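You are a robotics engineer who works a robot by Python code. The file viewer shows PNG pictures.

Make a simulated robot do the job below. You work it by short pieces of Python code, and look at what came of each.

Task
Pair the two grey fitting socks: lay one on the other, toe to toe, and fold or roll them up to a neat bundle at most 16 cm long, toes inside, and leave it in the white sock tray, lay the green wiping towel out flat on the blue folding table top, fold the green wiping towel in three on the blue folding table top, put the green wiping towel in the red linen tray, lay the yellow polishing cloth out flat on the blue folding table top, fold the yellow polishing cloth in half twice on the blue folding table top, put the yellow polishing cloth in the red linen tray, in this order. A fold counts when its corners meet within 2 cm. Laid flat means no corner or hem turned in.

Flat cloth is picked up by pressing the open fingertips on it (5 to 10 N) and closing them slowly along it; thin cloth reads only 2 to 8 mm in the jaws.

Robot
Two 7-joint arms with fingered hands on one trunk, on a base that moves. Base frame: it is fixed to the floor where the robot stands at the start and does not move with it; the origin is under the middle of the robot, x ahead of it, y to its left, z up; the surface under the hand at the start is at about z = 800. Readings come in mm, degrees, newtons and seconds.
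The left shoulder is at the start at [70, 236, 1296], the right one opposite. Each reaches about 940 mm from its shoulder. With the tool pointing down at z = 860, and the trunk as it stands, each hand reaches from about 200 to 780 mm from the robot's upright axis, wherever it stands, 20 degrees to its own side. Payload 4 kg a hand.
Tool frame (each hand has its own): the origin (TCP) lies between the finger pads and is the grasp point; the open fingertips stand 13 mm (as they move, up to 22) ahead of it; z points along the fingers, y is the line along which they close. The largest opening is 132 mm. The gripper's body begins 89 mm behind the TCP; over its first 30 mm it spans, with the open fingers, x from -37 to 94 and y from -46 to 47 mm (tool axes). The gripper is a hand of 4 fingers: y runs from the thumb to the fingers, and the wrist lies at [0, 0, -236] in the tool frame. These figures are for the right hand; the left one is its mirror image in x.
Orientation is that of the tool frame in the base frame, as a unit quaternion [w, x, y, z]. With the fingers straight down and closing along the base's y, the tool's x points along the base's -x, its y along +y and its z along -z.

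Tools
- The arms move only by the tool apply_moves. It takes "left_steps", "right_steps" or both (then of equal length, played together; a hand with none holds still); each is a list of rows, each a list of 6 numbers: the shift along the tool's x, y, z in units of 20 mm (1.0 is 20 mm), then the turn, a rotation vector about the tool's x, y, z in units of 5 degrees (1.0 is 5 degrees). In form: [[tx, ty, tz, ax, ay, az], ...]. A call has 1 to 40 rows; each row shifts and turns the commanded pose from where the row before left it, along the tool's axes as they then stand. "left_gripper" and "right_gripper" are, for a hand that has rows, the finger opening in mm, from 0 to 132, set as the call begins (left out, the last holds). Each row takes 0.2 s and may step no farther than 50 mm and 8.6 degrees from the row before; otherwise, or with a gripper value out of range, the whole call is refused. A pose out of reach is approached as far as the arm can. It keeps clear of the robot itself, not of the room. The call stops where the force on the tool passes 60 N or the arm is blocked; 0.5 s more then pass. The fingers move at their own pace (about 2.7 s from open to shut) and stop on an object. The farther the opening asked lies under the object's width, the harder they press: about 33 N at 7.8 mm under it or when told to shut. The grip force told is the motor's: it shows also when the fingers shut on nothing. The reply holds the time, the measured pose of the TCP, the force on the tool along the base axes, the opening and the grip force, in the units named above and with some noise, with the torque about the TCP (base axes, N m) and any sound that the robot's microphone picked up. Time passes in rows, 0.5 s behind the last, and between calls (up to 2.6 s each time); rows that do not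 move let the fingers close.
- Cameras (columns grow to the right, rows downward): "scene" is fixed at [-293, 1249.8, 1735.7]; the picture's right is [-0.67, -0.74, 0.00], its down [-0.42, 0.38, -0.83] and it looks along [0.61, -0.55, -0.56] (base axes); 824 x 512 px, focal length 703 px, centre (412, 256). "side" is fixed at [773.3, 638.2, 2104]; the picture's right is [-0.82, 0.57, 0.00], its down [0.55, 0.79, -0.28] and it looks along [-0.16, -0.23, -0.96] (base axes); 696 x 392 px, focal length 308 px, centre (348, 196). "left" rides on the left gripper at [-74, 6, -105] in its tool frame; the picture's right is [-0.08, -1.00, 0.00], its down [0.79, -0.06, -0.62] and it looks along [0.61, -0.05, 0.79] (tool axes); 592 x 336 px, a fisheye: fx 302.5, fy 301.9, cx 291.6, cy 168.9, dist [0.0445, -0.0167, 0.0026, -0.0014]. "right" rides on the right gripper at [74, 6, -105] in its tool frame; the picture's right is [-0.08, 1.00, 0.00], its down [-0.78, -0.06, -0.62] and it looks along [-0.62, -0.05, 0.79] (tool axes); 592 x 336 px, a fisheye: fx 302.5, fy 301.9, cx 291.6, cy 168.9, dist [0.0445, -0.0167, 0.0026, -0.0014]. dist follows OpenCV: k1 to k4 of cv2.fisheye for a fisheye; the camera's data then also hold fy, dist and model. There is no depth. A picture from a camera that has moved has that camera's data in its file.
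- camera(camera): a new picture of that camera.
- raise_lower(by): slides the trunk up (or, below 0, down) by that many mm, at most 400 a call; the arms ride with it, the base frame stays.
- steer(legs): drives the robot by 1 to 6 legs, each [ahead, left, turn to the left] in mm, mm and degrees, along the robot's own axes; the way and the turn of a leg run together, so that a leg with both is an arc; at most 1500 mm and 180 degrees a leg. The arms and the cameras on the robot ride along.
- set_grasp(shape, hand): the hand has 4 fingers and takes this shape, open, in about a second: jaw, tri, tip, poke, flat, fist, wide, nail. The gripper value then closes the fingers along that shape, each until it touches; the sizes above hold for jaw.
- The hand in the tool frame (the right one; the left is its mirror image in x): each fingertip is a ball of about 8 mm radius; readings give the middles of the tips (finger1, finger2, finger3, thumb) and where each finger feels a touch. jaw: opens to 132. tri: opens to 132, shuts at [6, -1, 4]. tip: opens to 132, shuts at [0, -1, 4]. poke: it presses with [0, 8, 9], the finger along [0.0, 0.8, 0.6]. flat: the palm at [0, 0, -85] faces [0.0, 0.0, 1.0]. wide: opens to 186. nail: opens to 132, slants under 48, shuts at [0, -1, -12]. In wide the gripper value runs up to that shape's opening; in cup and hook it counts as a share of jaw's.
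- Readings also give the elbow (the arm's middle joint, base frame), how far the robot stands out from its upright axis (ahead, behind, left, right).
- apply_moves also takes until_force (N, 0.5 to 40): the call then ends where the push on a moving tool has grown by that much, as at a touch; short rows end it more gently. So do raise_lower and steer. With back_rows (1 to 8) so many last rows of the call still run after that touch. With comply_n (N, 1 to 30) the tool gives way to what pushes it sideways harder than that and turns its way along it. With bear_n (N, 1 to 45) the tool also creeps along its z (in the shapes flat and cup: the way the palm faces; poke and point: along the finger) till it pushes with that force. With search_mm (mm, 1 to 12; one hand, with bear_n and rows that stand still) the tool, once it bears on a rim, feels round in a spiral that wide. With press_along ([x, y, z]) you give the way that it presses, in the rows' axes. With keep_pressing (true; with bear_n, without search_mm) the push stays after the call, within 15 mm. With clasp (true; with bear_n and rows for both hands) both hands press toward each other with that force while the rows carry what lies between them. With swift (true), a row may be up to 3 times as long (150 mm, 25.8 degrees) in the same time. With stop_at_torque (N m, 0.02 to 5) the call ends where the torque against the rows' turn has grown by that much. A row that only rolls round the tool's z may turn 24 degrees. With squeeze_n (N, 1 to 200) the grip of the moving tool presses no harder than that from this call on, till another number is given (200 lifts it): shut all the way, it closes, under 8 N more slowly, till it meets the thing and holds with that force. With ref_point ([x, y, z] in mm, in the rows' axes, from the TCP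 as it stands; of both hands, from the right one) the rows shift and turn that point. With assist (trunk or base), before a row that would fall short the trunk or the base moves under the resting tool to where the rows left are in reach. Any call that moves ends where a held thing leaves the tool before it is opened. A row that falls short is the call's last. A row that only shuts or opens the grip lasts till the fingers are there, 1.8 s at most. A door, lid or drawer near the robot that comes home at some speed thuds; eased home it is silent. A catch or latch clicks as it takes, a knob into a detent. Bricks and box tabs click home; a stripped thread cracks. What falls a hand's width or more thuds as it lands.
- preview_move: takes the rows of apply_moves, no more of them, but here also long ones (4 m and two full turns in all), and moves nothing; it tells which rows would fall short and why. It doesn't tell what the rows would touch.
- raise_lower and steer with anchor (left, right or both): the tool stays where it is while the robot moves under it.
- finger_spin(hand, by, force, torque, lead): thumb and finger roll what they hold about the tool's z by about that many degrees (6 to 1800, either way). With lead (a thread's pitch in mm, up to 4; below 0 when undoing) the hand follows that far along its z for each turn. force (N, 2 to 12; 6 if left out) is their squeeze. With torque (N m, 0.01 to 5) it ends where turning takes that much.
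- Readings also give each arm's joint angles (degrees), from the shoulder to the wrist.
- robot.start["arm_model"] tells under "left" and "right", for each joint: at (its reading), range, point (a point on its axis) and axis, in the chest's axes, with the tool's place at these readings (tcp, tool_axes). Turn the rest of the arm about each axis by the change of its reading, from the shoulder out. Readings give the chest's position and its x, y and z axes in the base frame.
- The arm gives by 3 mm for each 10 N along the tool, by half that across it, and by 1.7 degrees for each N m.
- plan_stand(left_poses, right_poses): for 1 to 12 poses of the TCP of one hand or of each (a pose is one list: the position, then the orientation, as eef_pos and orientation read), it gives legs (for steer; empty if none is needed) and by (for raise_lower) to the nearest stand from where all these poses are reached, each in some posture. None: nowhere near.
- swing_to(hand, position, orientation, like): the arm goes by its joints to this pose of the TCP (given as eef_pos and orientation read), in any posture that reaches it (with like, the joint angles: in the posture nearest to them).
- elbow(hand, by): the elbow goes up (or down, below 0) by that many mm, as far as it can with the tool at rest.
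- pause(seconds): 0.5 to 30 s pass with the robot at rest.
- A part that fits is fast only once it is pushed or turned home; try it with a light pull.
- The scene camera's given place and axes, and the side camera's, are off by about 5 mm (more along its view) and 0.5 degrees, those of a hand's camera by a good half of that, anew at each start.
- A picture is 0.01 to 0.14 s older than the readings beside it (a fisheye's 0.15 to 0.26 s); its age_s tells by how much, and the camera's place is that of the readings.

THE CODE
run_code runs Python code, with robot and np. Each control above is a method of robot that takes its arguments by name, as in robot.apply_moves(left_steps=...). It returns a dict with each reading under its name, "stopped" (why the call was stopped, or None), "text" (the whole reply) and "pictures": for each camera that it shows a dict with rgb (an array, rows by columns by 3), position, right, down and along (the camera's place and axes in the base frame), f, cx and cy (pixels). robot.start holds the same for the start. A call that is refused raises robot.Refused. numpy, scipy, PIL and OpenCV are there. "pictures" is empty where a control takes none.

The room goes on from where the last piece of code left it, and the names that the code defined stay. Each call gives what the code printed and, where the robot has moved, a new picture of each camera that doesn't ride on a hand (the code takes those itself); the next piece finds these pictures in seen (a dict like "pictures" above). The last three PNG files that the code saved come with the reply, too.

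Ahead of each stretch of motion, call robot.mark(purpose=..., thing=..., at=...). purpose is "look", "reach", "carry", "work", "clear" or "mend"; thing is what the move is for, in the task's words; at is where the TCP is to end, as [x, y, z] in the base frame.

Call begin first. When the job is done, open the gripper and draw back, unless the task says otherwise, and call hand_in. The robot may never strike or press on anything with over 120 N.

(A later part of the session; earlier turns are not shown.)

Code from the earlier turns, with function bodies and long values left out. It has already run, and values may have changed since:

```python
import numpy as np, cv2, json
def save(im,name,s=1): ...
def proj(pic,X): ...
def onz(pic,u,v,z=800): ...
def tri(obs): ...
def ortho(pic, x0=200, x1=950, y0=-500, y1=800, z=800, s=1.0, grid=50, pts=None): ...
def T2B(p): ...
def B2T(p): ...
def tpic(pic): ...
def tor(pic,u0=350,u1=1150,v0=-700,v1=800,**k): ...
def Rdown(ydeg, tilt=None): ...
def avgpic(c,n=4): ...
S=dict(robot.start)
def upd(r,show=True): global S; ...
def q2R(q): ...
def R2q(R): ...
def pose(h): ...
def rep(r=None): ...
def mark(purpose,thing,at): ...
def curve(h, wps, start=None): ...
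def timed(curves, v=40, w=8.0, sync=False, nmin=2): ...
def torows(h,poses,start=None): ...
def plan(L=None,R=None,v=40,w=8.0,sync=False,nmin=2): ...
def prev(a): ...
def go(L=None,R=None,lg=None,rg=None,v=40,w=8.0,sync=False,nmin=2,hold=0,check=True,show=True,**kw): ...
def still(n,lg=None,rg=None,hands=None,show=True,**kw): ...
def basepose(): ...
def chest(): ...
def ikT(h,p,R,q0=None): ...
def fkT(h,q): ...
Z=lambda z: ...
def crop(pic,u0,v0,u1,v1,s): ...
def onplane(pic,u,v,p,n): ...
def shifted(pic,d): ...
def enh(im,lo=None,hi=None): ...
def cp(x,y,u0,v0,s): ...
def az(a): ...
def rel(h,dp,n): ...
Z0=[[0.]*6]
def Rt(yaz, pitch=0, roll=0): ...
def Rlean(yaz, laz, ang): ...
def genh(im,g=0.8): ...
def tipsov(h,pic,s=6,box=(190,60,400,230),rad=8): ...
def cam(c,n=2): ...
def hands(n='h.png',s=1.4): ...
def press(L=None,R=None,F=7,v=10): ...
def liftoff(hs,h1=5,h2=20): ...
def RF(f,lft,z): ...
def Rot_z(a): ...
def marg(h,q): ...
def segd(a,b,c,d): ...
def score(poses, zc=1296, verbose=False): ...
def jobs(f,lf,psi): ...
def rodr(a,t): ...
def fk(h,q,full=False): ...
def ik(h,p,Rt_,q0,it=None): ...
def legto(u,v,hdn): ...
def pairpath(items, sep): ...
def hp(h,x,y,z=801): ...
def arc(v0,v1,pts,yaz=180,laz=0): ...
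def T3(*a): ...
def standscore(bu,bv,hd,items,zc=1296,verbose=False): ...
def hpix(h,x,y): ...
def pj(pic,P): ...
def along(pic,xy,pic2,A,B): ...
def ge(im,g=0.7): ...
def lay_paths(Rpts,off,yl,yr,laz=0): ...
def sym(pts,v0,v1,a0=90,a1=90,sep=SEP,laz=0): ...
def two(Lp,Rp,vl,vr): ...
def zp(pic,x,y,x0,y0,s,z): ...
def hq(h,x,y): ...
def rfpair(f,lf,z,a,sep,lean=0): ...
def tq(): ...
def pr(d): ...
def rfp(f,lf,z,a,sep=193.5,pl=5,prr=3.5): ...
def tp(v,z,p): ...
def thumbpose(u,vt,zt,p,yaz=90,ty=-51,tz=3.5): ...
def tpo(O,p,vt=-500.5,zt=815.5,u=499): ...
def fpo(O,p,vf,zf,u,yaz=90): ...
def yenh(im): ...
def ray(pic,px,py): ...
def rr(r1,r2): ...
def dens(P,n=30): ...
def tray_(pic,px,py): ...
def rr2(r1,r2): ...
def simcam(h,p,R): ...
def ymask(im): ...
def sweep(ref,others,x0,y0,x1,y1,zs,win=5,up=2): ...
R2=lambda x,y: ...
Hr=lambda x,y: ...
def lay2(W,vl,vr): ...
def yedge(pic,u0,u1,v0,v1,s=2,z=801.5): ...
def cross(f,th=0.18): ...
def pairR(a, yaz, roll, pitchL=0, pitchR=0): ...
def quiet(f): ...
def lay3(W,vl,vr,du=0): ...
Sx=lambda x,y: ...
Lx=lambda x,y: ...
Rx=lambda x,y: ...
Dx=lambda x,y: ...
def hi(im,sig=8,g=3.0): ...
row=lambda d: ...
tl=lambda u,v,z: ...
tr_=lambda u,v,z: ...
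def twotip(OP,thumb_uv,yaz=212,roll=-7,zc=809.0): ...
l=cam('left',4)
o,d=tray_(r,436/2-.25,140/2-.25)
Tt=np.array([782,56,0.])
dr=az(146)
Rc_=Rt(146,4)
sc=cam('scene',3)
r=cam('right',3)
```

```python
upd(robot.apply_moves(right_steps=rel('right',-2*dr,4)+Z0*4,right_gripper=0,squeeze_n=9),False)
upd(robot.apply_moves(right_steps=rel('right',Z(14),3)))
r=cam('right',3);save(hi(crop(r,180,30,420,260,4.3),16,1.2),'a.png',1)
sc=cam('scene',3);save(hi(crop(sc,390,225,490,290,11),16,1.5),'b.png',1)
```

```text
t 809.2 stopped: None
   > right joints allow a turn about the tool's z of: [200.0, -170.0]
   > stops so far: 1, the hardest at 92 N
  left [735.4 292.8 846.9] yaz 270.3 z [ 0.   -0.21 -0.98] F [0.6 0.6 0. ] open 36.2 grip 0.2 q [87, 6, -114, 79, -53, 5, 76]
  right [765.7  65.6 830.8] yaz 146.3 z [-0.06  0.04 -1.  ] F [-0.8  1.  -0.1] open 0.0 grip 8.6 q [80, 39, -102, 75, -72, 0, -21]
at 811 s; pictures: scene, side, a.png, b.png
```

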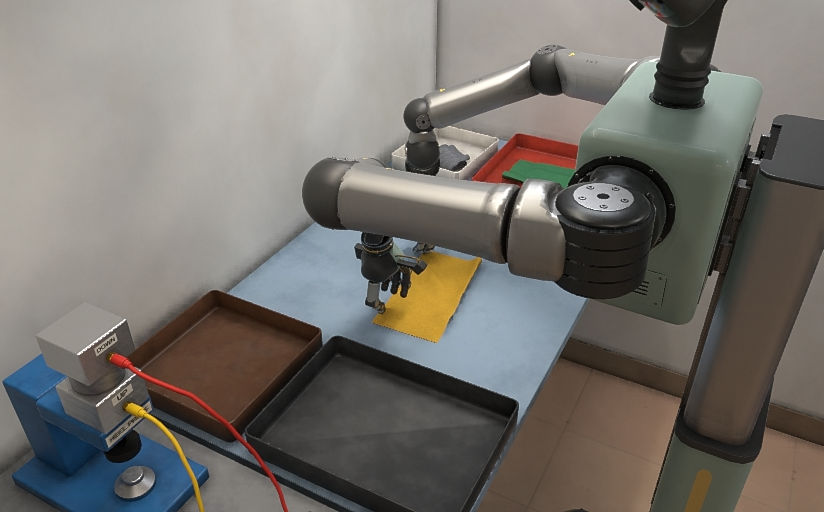

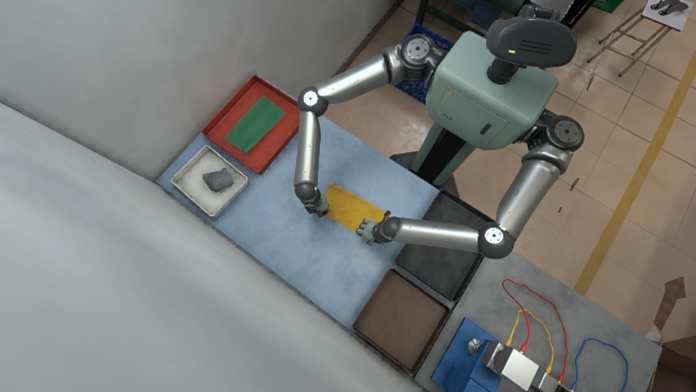

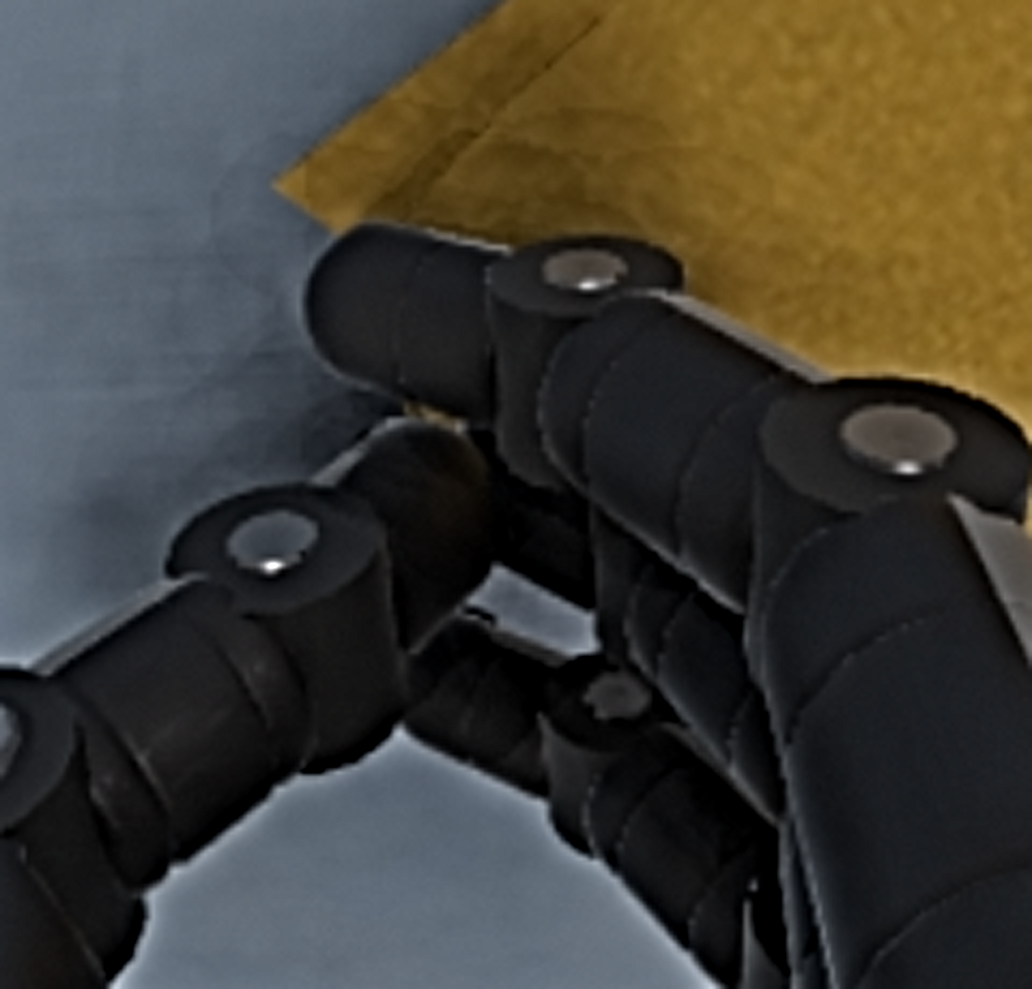

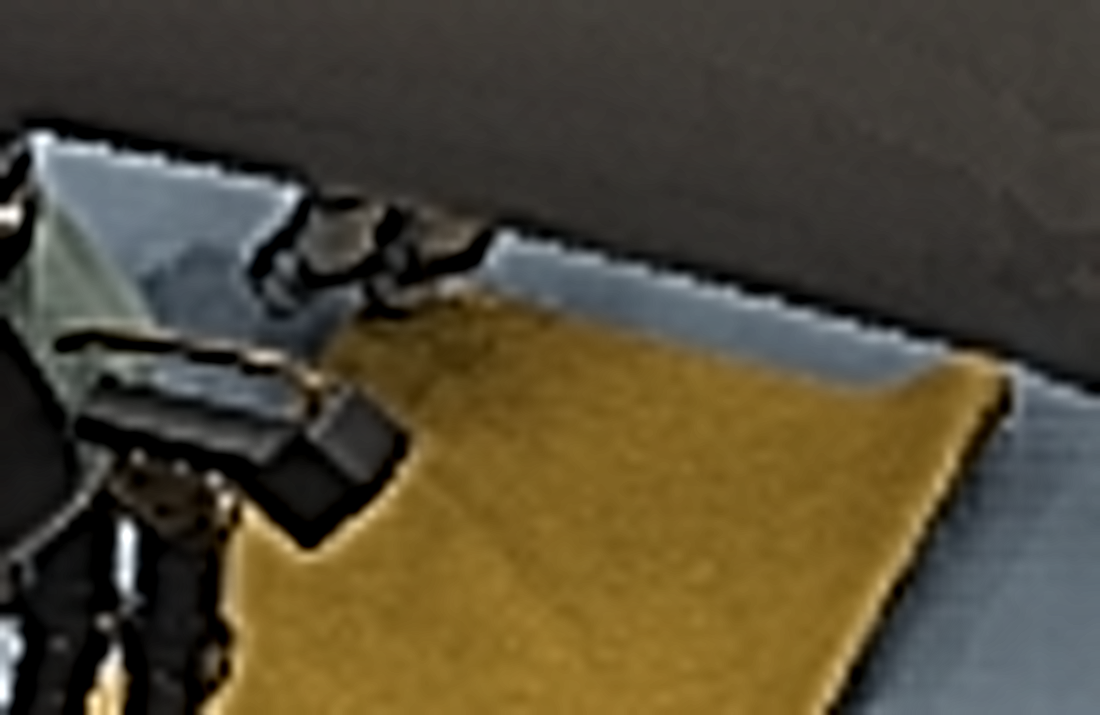

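```python
rep()
l,r=hands('h.png')
sd=cam('side',4)
sc=cam('scene',4)
save(tor(sd,520,900,-60,420,s=2.5,z=803,grid=50),'a.png',1)
save(tor(sc,520,900,-60,420,s=2.5,z=803,grid=50),'b.png',1)
import inspect
```

```text
left [735.4 292.8 846.9] yaz 270.3 z [ 0.   -0.21 -0.98] F [0.6 0.6 0. ] open 36.2 grip 0.2 q [87, 6, -114, 79, -53, 5, 76]
  right [765.7  65.6 830.8] yaz 146.3 z [-0.06  0.04 -1.  ] F [-0.8  1.  -0.1] open 0.0 grip 8.6 q [80, 39, -102, 75, -72, 0, -21]
at 816 s; pictures: h.png, a.png, b.png
```

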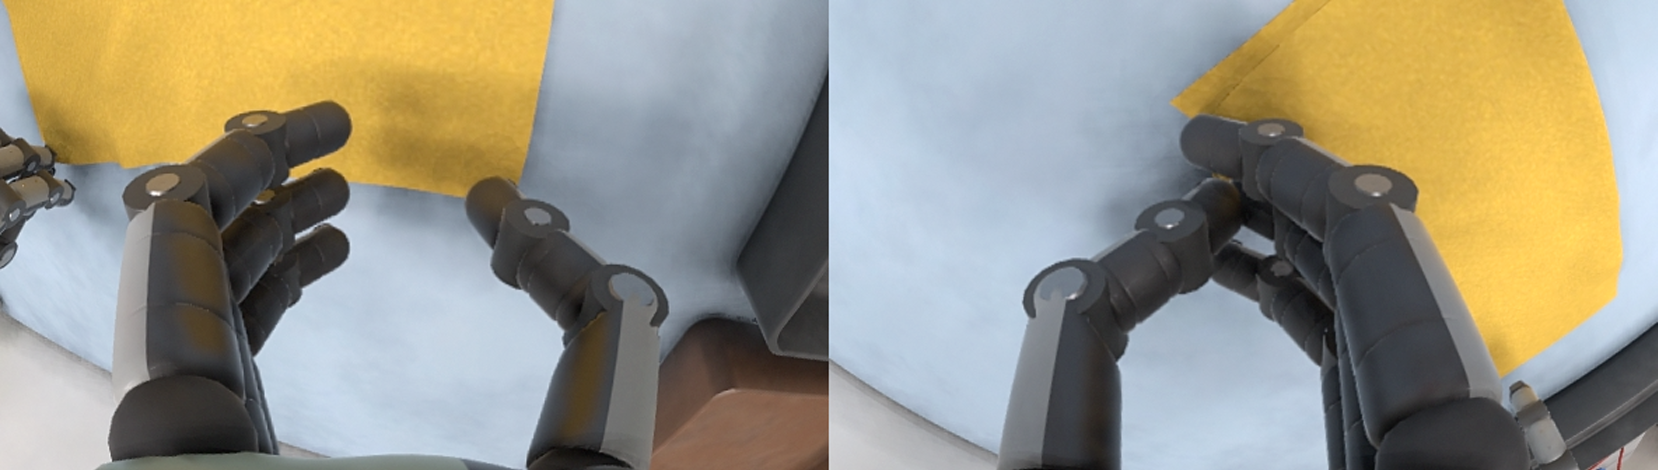

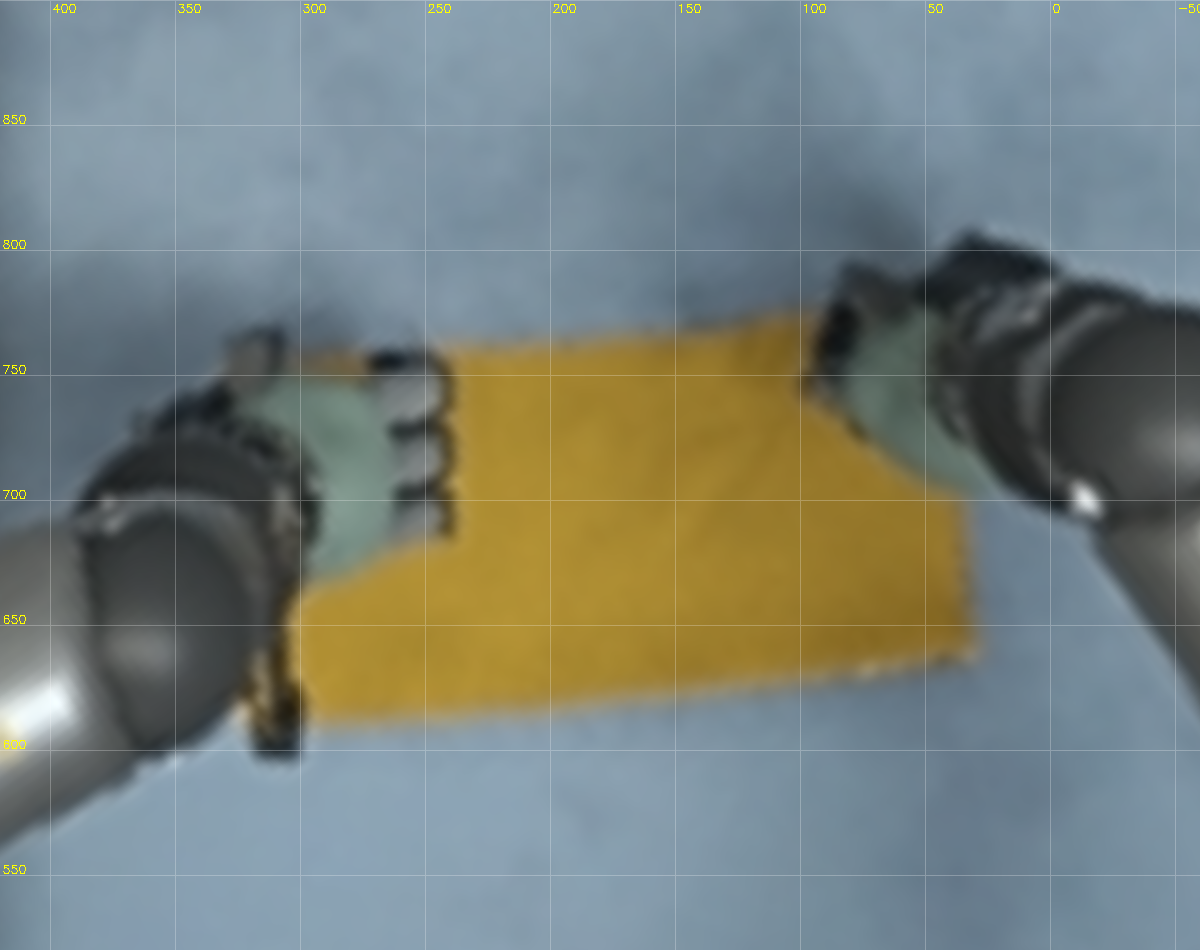

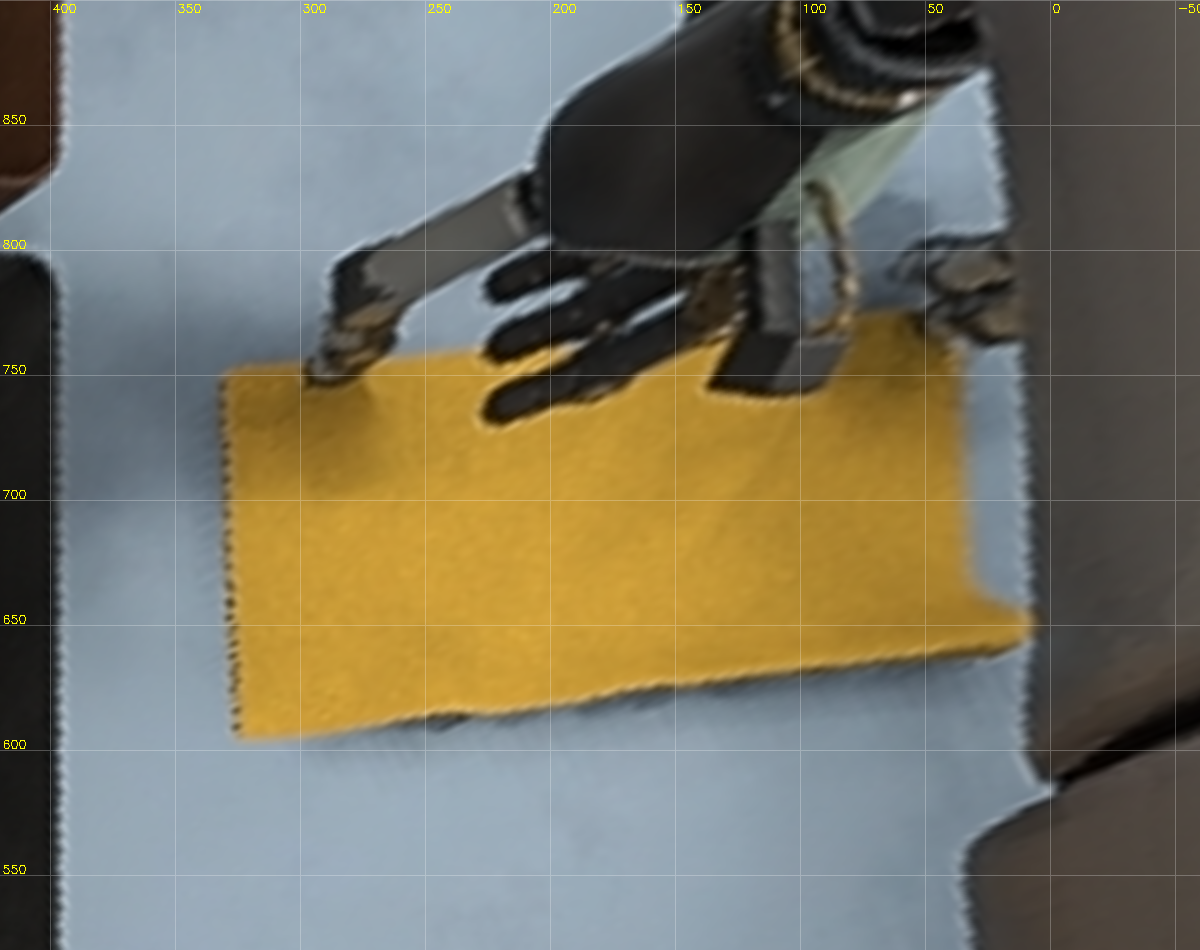

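```python
l=cam('left',4);r=cam('right',4)
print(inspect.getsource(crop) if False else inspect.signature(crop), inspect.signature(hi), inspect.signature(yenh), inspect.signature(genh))
import cv2
def big(im,x0,y0,x1,y1,s): return cv2.resize(np.ascontiguousarray(im[y0:y1,x0:x1]),None,fx=s,fy=s,interpolation=cv2.INTER_CUBIC)
save(genh(big(r['rgb'],200,0,400,200,5),0.7),'a.png',1)
save(genh(big(l['rgb'],0,40,200,190,6),0.7),'b.png',1)
save(big(sc['rgb'],380,170,560,300,7),'c.png',1)
print(S.get('right_fingertips'),[k for k in S.keys() if 'right' in k])
```

```text
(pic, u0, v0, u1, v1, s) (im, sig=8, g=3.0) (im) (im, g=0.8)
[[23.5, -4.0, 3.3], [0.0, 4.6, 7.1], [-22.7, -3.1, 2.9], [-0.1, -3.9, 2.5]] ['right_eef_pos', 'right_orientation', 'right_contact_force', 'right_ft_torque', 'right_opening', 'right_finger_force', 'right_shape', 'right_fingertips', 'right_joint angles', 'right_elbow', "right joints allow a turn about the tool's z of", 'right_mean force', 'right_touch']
at 819 s; pictures: a.png, b.png, c.png
```

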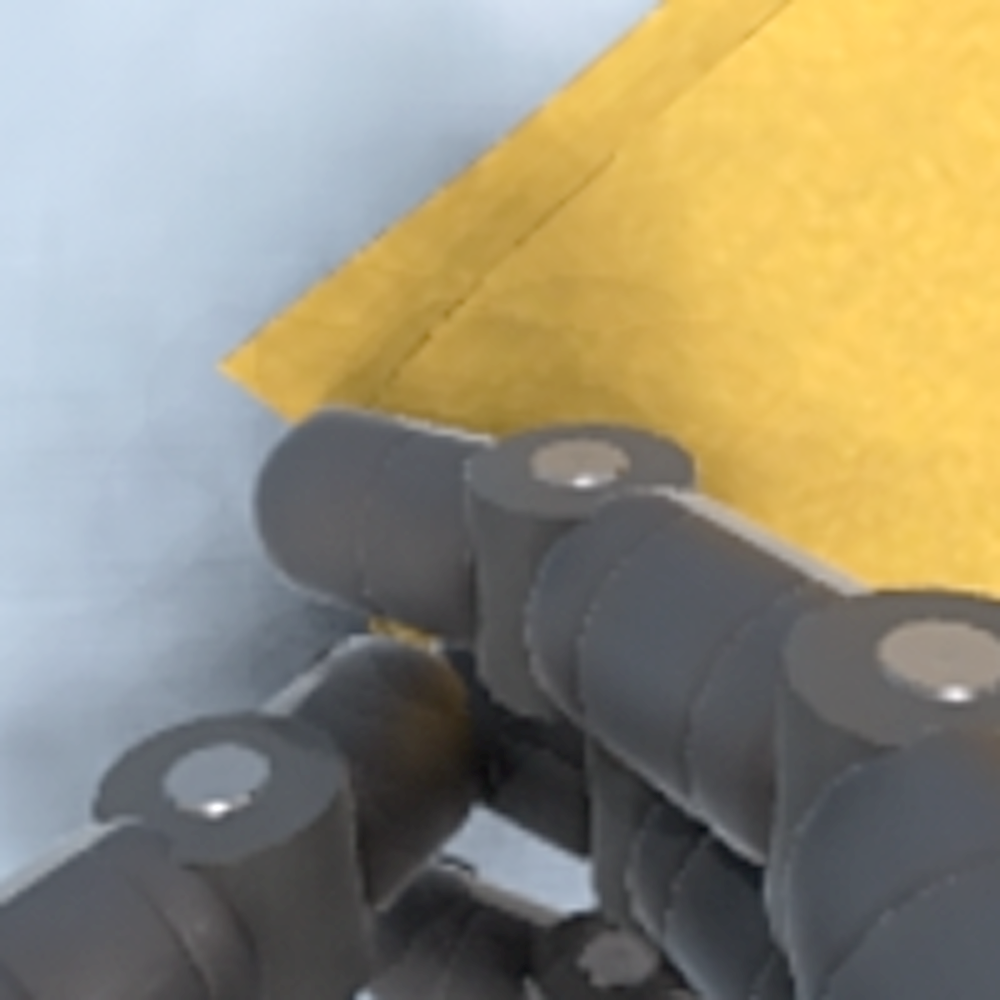

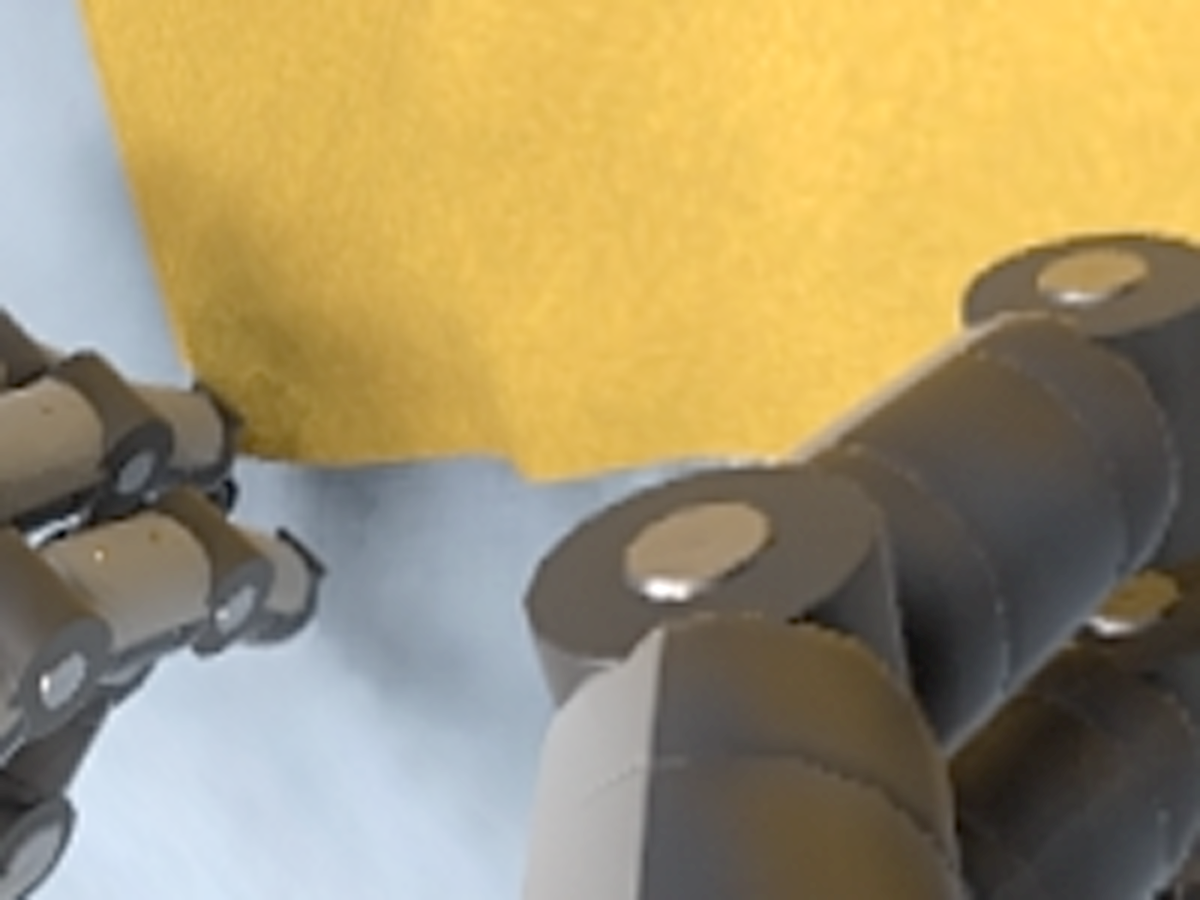

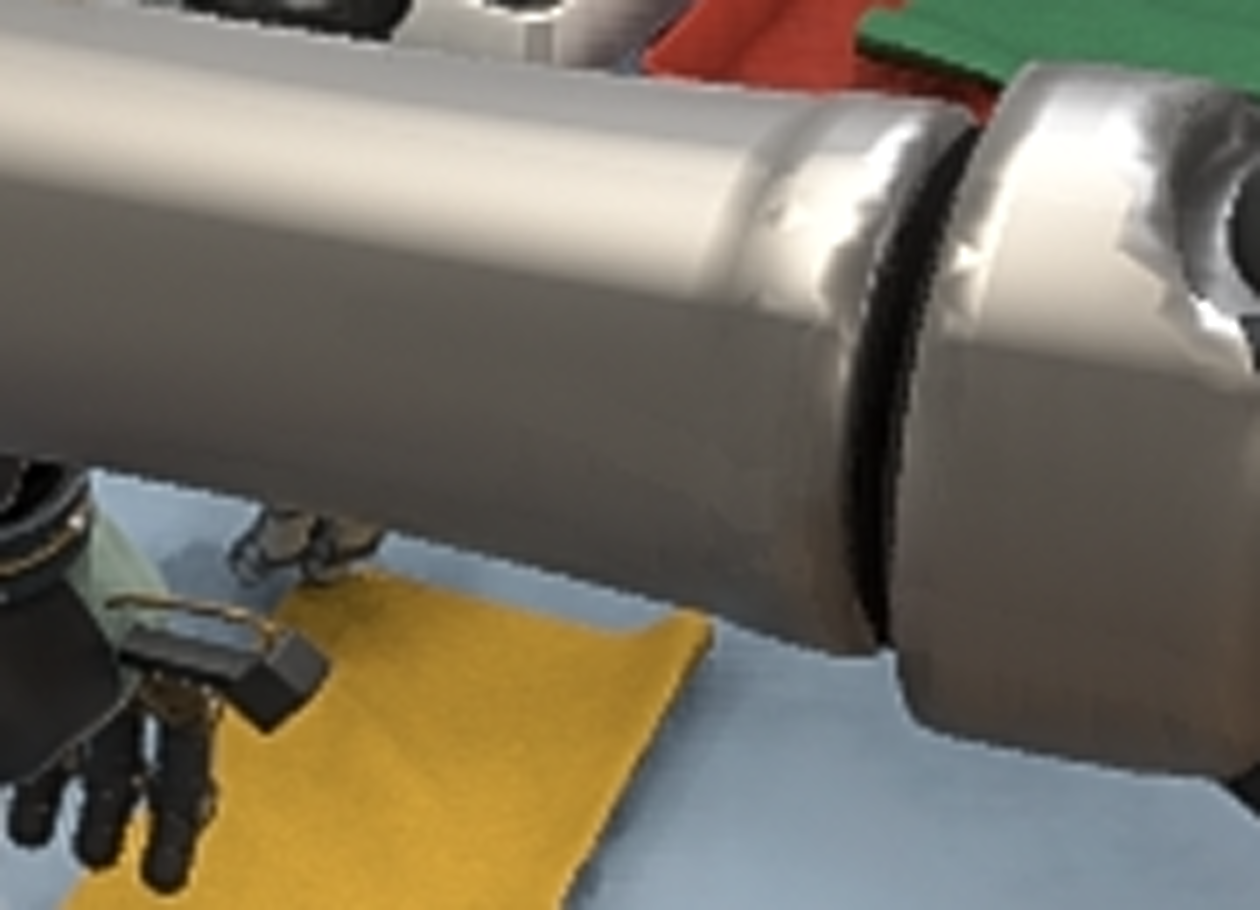

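```python
mark('mend','yellow polishing cloth',(760,58,858))
r_=go(R=[((760,58,858),Rt(146,2))],rg=36,v=20,hold=3)
l,r=hands('h.png')
l=cam('left',3);r=cam('right',3)
save(hi(tor(r,600,820,-10,210,s=5,z=803,grid=0),10,2.5),'a.png',1)
save(tor(r,600,820,-10,210,s=5,z=803,grid=20),'b.png',1)
```

```text
t 820.4 stopped: None
   > left_mean force: [-0.04, 0.03, 0.06]
   > right_mean force: [-0.22, -0.13, 0.13]
   > right joints allow a turn about the tool's z of: [190.0, -170.0]
   > stops so far: 1, the hardest at 92 N
  left [735.4 292.8 846.8] yaz 270.3 z [ 0.   -0.21 -0.98] F [-0.  -0.1  0.4] open 36.2 grip 0.0 q [87, 6, -114, 79, -53, 5, 76]
  right [759.8  58.  859.1] yaz 145.9 z [-0.03  0.02 -1.  ] F [0.8 0.7 0.2] open 33.9 grip 0.1 q [82, 43, -100, 81, -74, -2, -18]
at 820 s; pictures: scene, side, h.png, a.png, b.png
```

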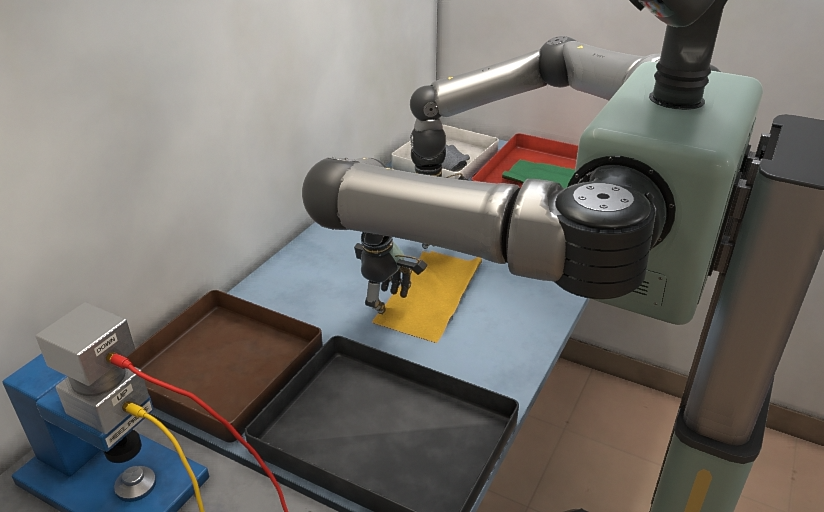

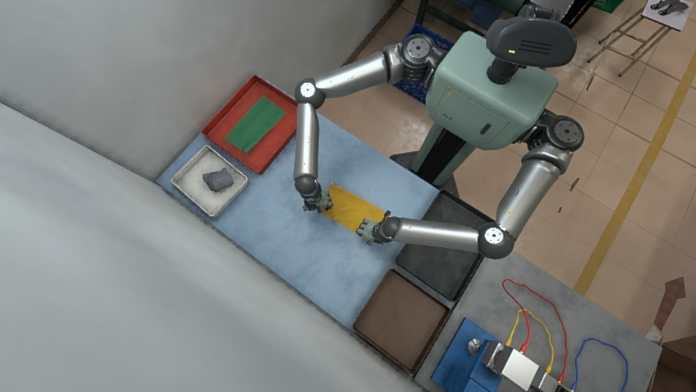

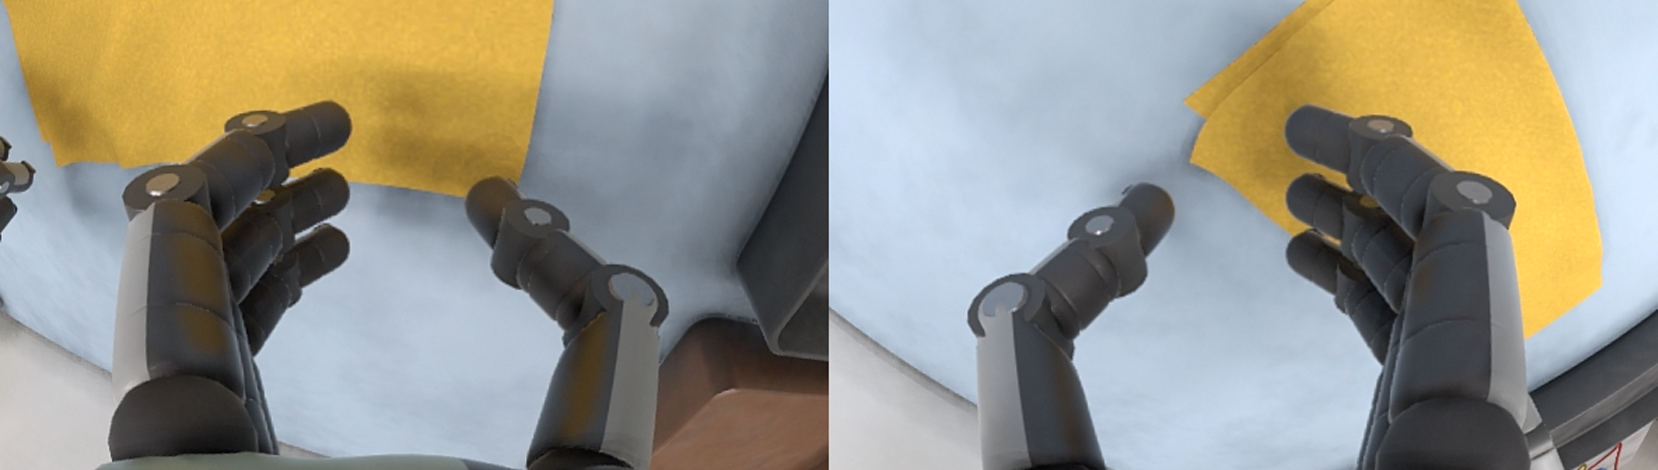

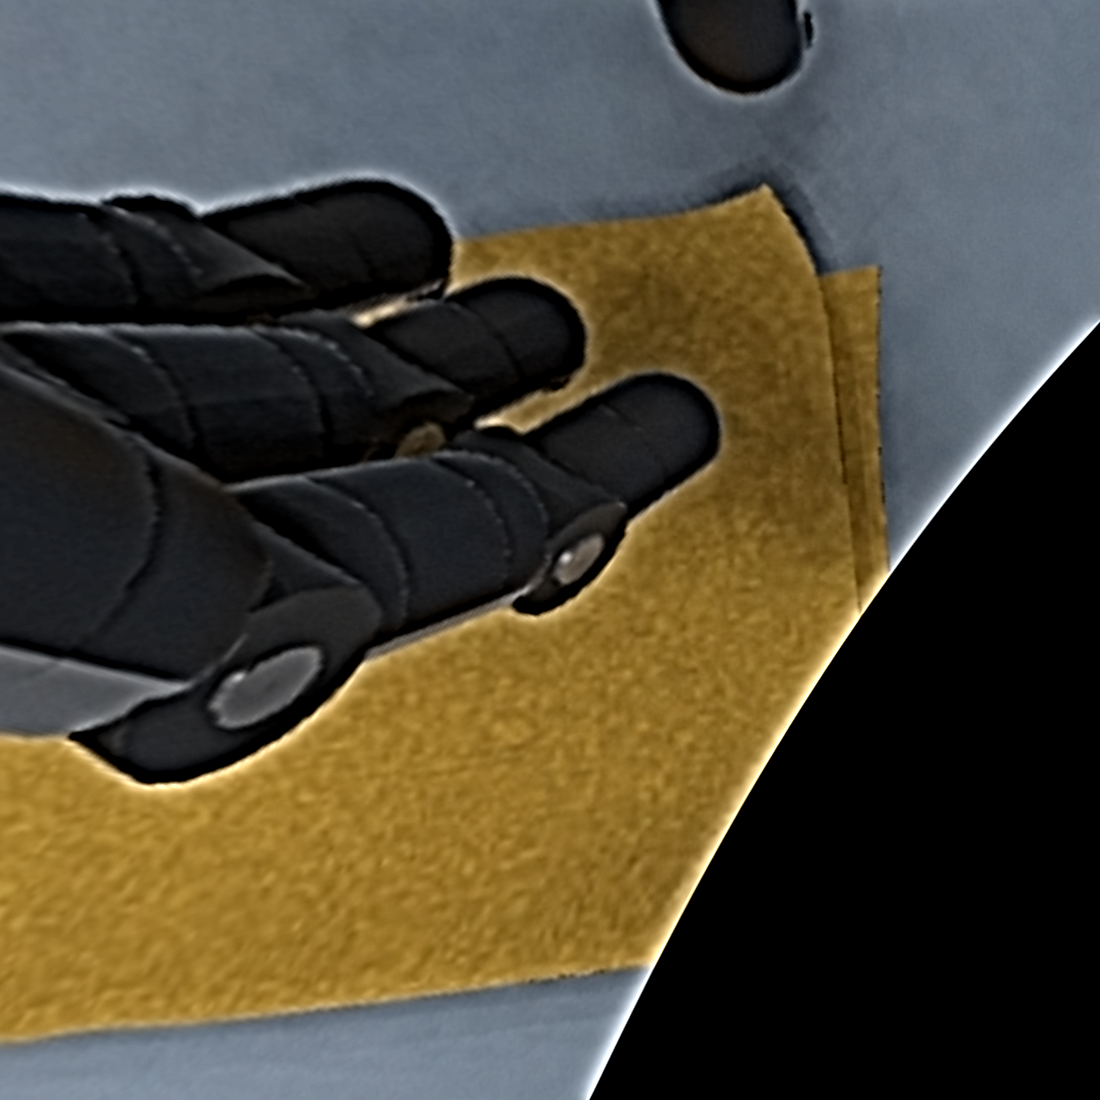

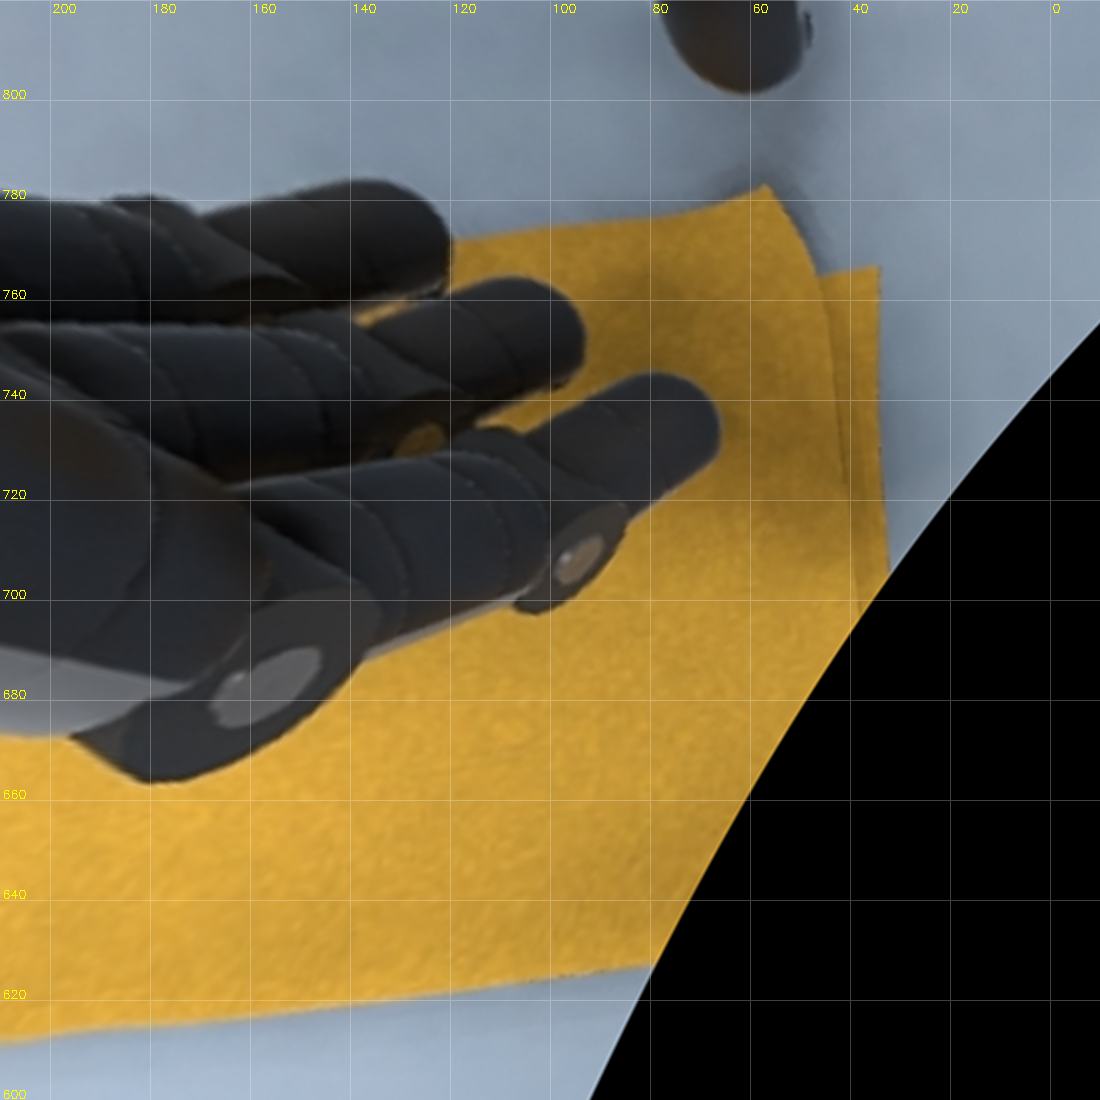

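```python
l=cam('left',6);r=cam('right',6);sc=cam('scene',6);sd=cam('side',6)
save(hi(big(l['rgb'],0,0,420,170,4),14,3),'a.png',1)
save(hi(big(sc['rgb'],365,240,495,350,9),18,3),'b.png',1)
save(hi(big(r['rgb'],220,0,592,260,4),14,3),'c.png',1)
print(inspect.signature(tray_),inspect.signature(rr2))
```

```text
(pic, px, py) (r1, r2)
at 820 s; pictures: a.png, b.png, c.png
```

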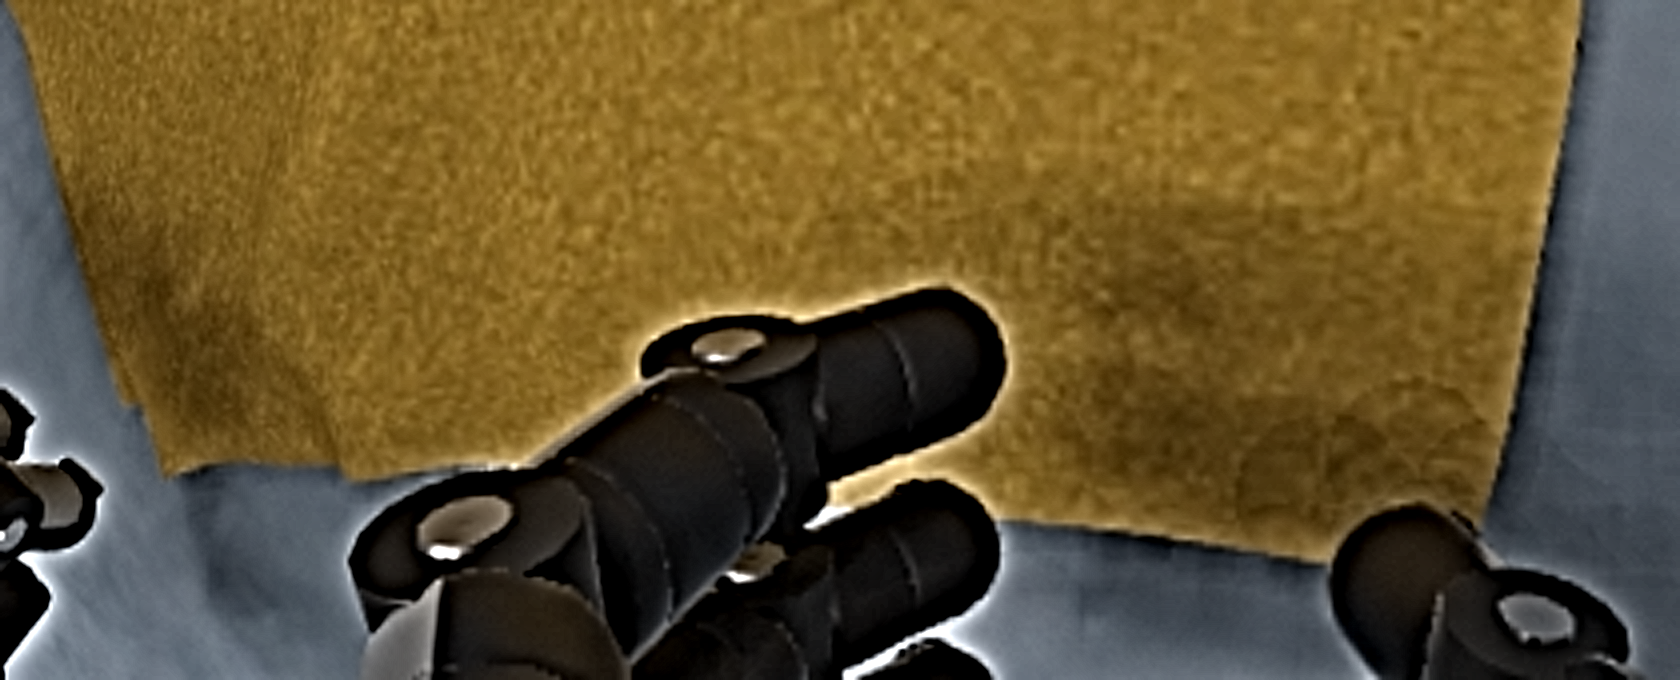

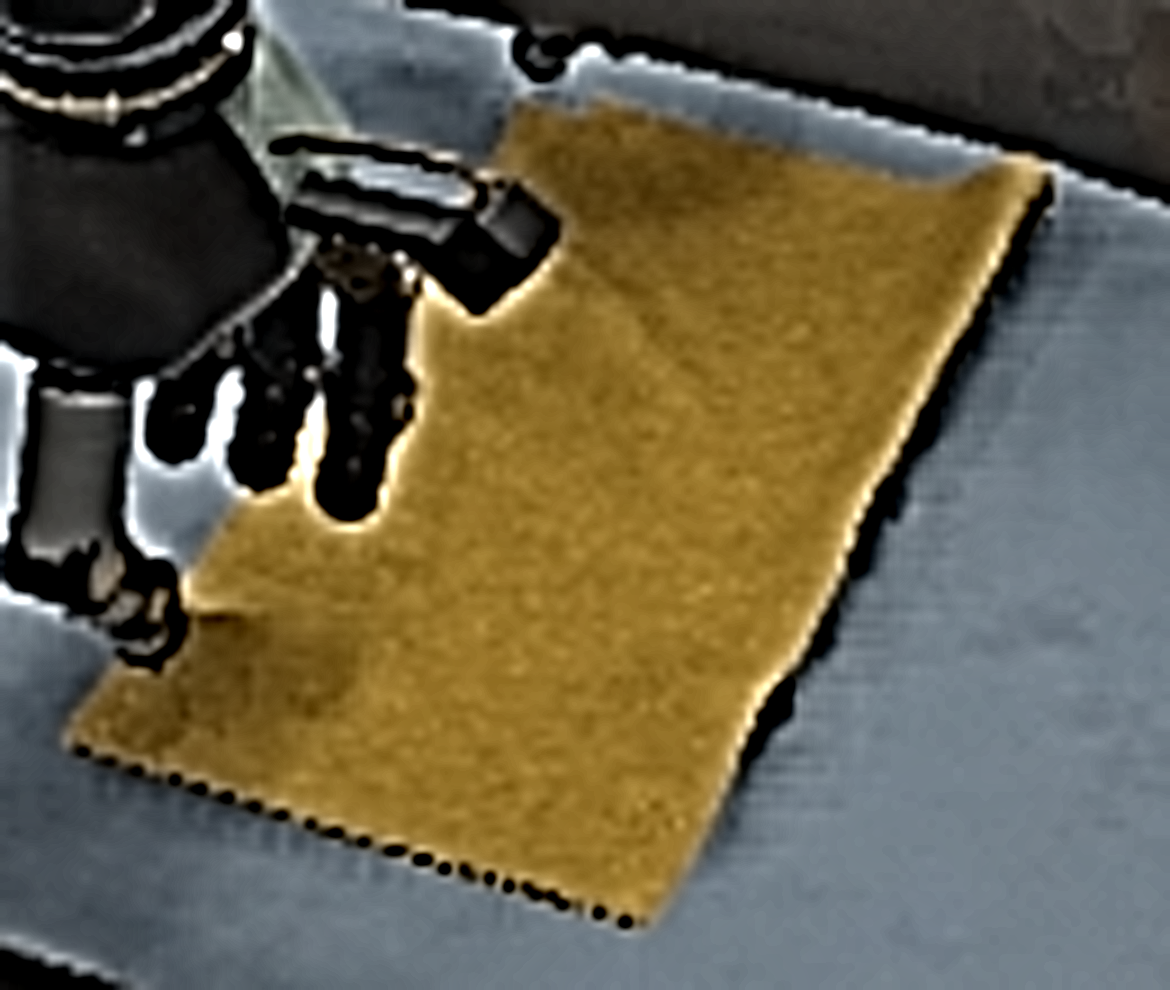

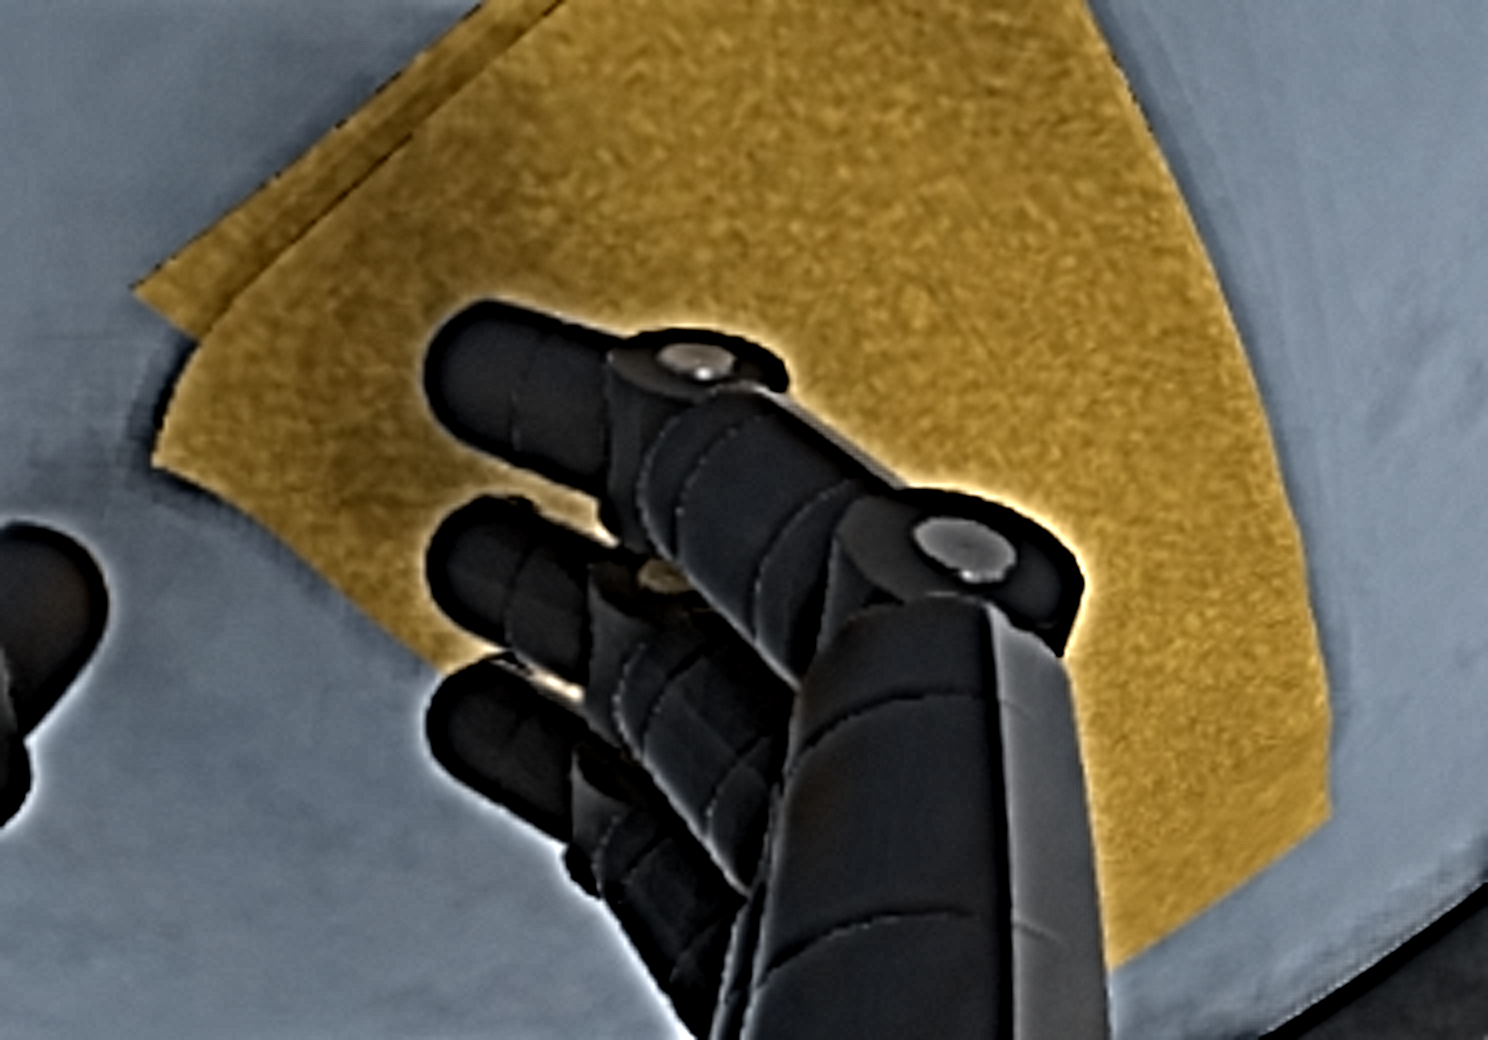

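```python
def T_(pic,x,y,x0,y0,s): return tray_(pic,*cp(x,y,x0,y0,s))
print('top',rr2(T_(l,163,477,0,0,4),T_(r,152,464,220,0,4)))
print('low',rr2(T_(l,123,406,0,0,4),T_(r,133,291,220,0,4)))
print('low r',zp(r,133,291,220,0,4,801.5),'l',zp(l,123,406,0,0,4,801.5))
print('notch l',zp(l,348,481,0,0,4,803),zp(l,338,466,0,0,4,803))
for x,y in [(163,477),(215,466),(280,463),(338,466),(348,481),(400,479),(480,467),(1000,520),(1150,538),(1330,562),(1485,520),(1530,300),(1585,5)]: print((x,y),zp(l,x,y,0,0,4,803))
print('scene')
for x,y in [(65,740),(650,928),(1035,160),(940,185),(600,100),(515,105),(700,390),(570,255)]: print((x,y),zp(sc,x,y,365,240,9,803))
print('r cam')
for x,y in [(1330,815),(1330,720),(1280,470),(1180,180),(1090,5),(1112,965),(440,670),(300,560),(230,505),(197,343),(230,305),(400,145),(560,5),(485,5)]: print((x,y),zp(r,x,y,220,0,4,803))
```

```text
top (array([779.5,  55. , 806.7]), 4.1)
low (array([766. ,  35. , 799.6]), 3.5)
low r [767.2  35.  801.5] l [762.7  39.2 801.5]
notch l [771.6 121.7 803. ] [768.3 119.9 803. ]
(163, 477) [779.9  49.6 803. ]
(215, 466) [774.   74.5 803. ]
(280, 463) [770.1 100.2 803. ]
(338, 466) [768.3 119.9 803. ]
(348, 481) [771.6 121.7 803. ]
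(400, 479) [768.9 138.  803. ]
(480, 467) [763.1 161.  803. ]
(1000, 520) [756.2 262.7 803. ]
(1150, 538) [754.6 285.8 803. ]
(1330, 562) [752.9 312.2 803. ]
(1485, 520) [741.3 332.3 803. ]
(1530, 300) [709.  331.1 803. ]
(1585, 5) [671.6 330.2 803. ]
scene
(65, 740) [751.  329.7 803. ]
(650, 928) [603.5 324.8 803. ]
(1035, 160) [648.2   8.2 803. ]
(940, 185) [665.4  30.3 803. ]
(600, 100) [760.9  36.4 803. ]
(515, 105) [779.6  49.  803. ]
(700, 390) [681.2 139.7 803. ]
(570, 255) [735.8 103.3 803. ]
r cam
(1330, 815) [609.1 317.8 803. ]
(1330, 720) [608.  274.9 803. ]
(1280, 470) [614.3 185.9 803. ]
(1180, 180) [621.2 115.  803. ]
(1090, 5) [626.4  80.2 803. ]
(1112, 965) [683.2 324.3 803. ]
(440, 670) [771.9 117.6 803. ]
(300, 560) [776.7  84.8 803. ]
(230, 505) [778.7  70.  803. ]
(197, 343) [765.1  46.4 803. ]
(230, 305) [757.8  45.  803. ]
(400, 145) [725.5  41.4 803. ]
(560, 5) [697.2  38.4 803. ]
(485, 5) [705.3  32.7 803. ]
at 820 s; pictures: none, as the robot has not moved
```

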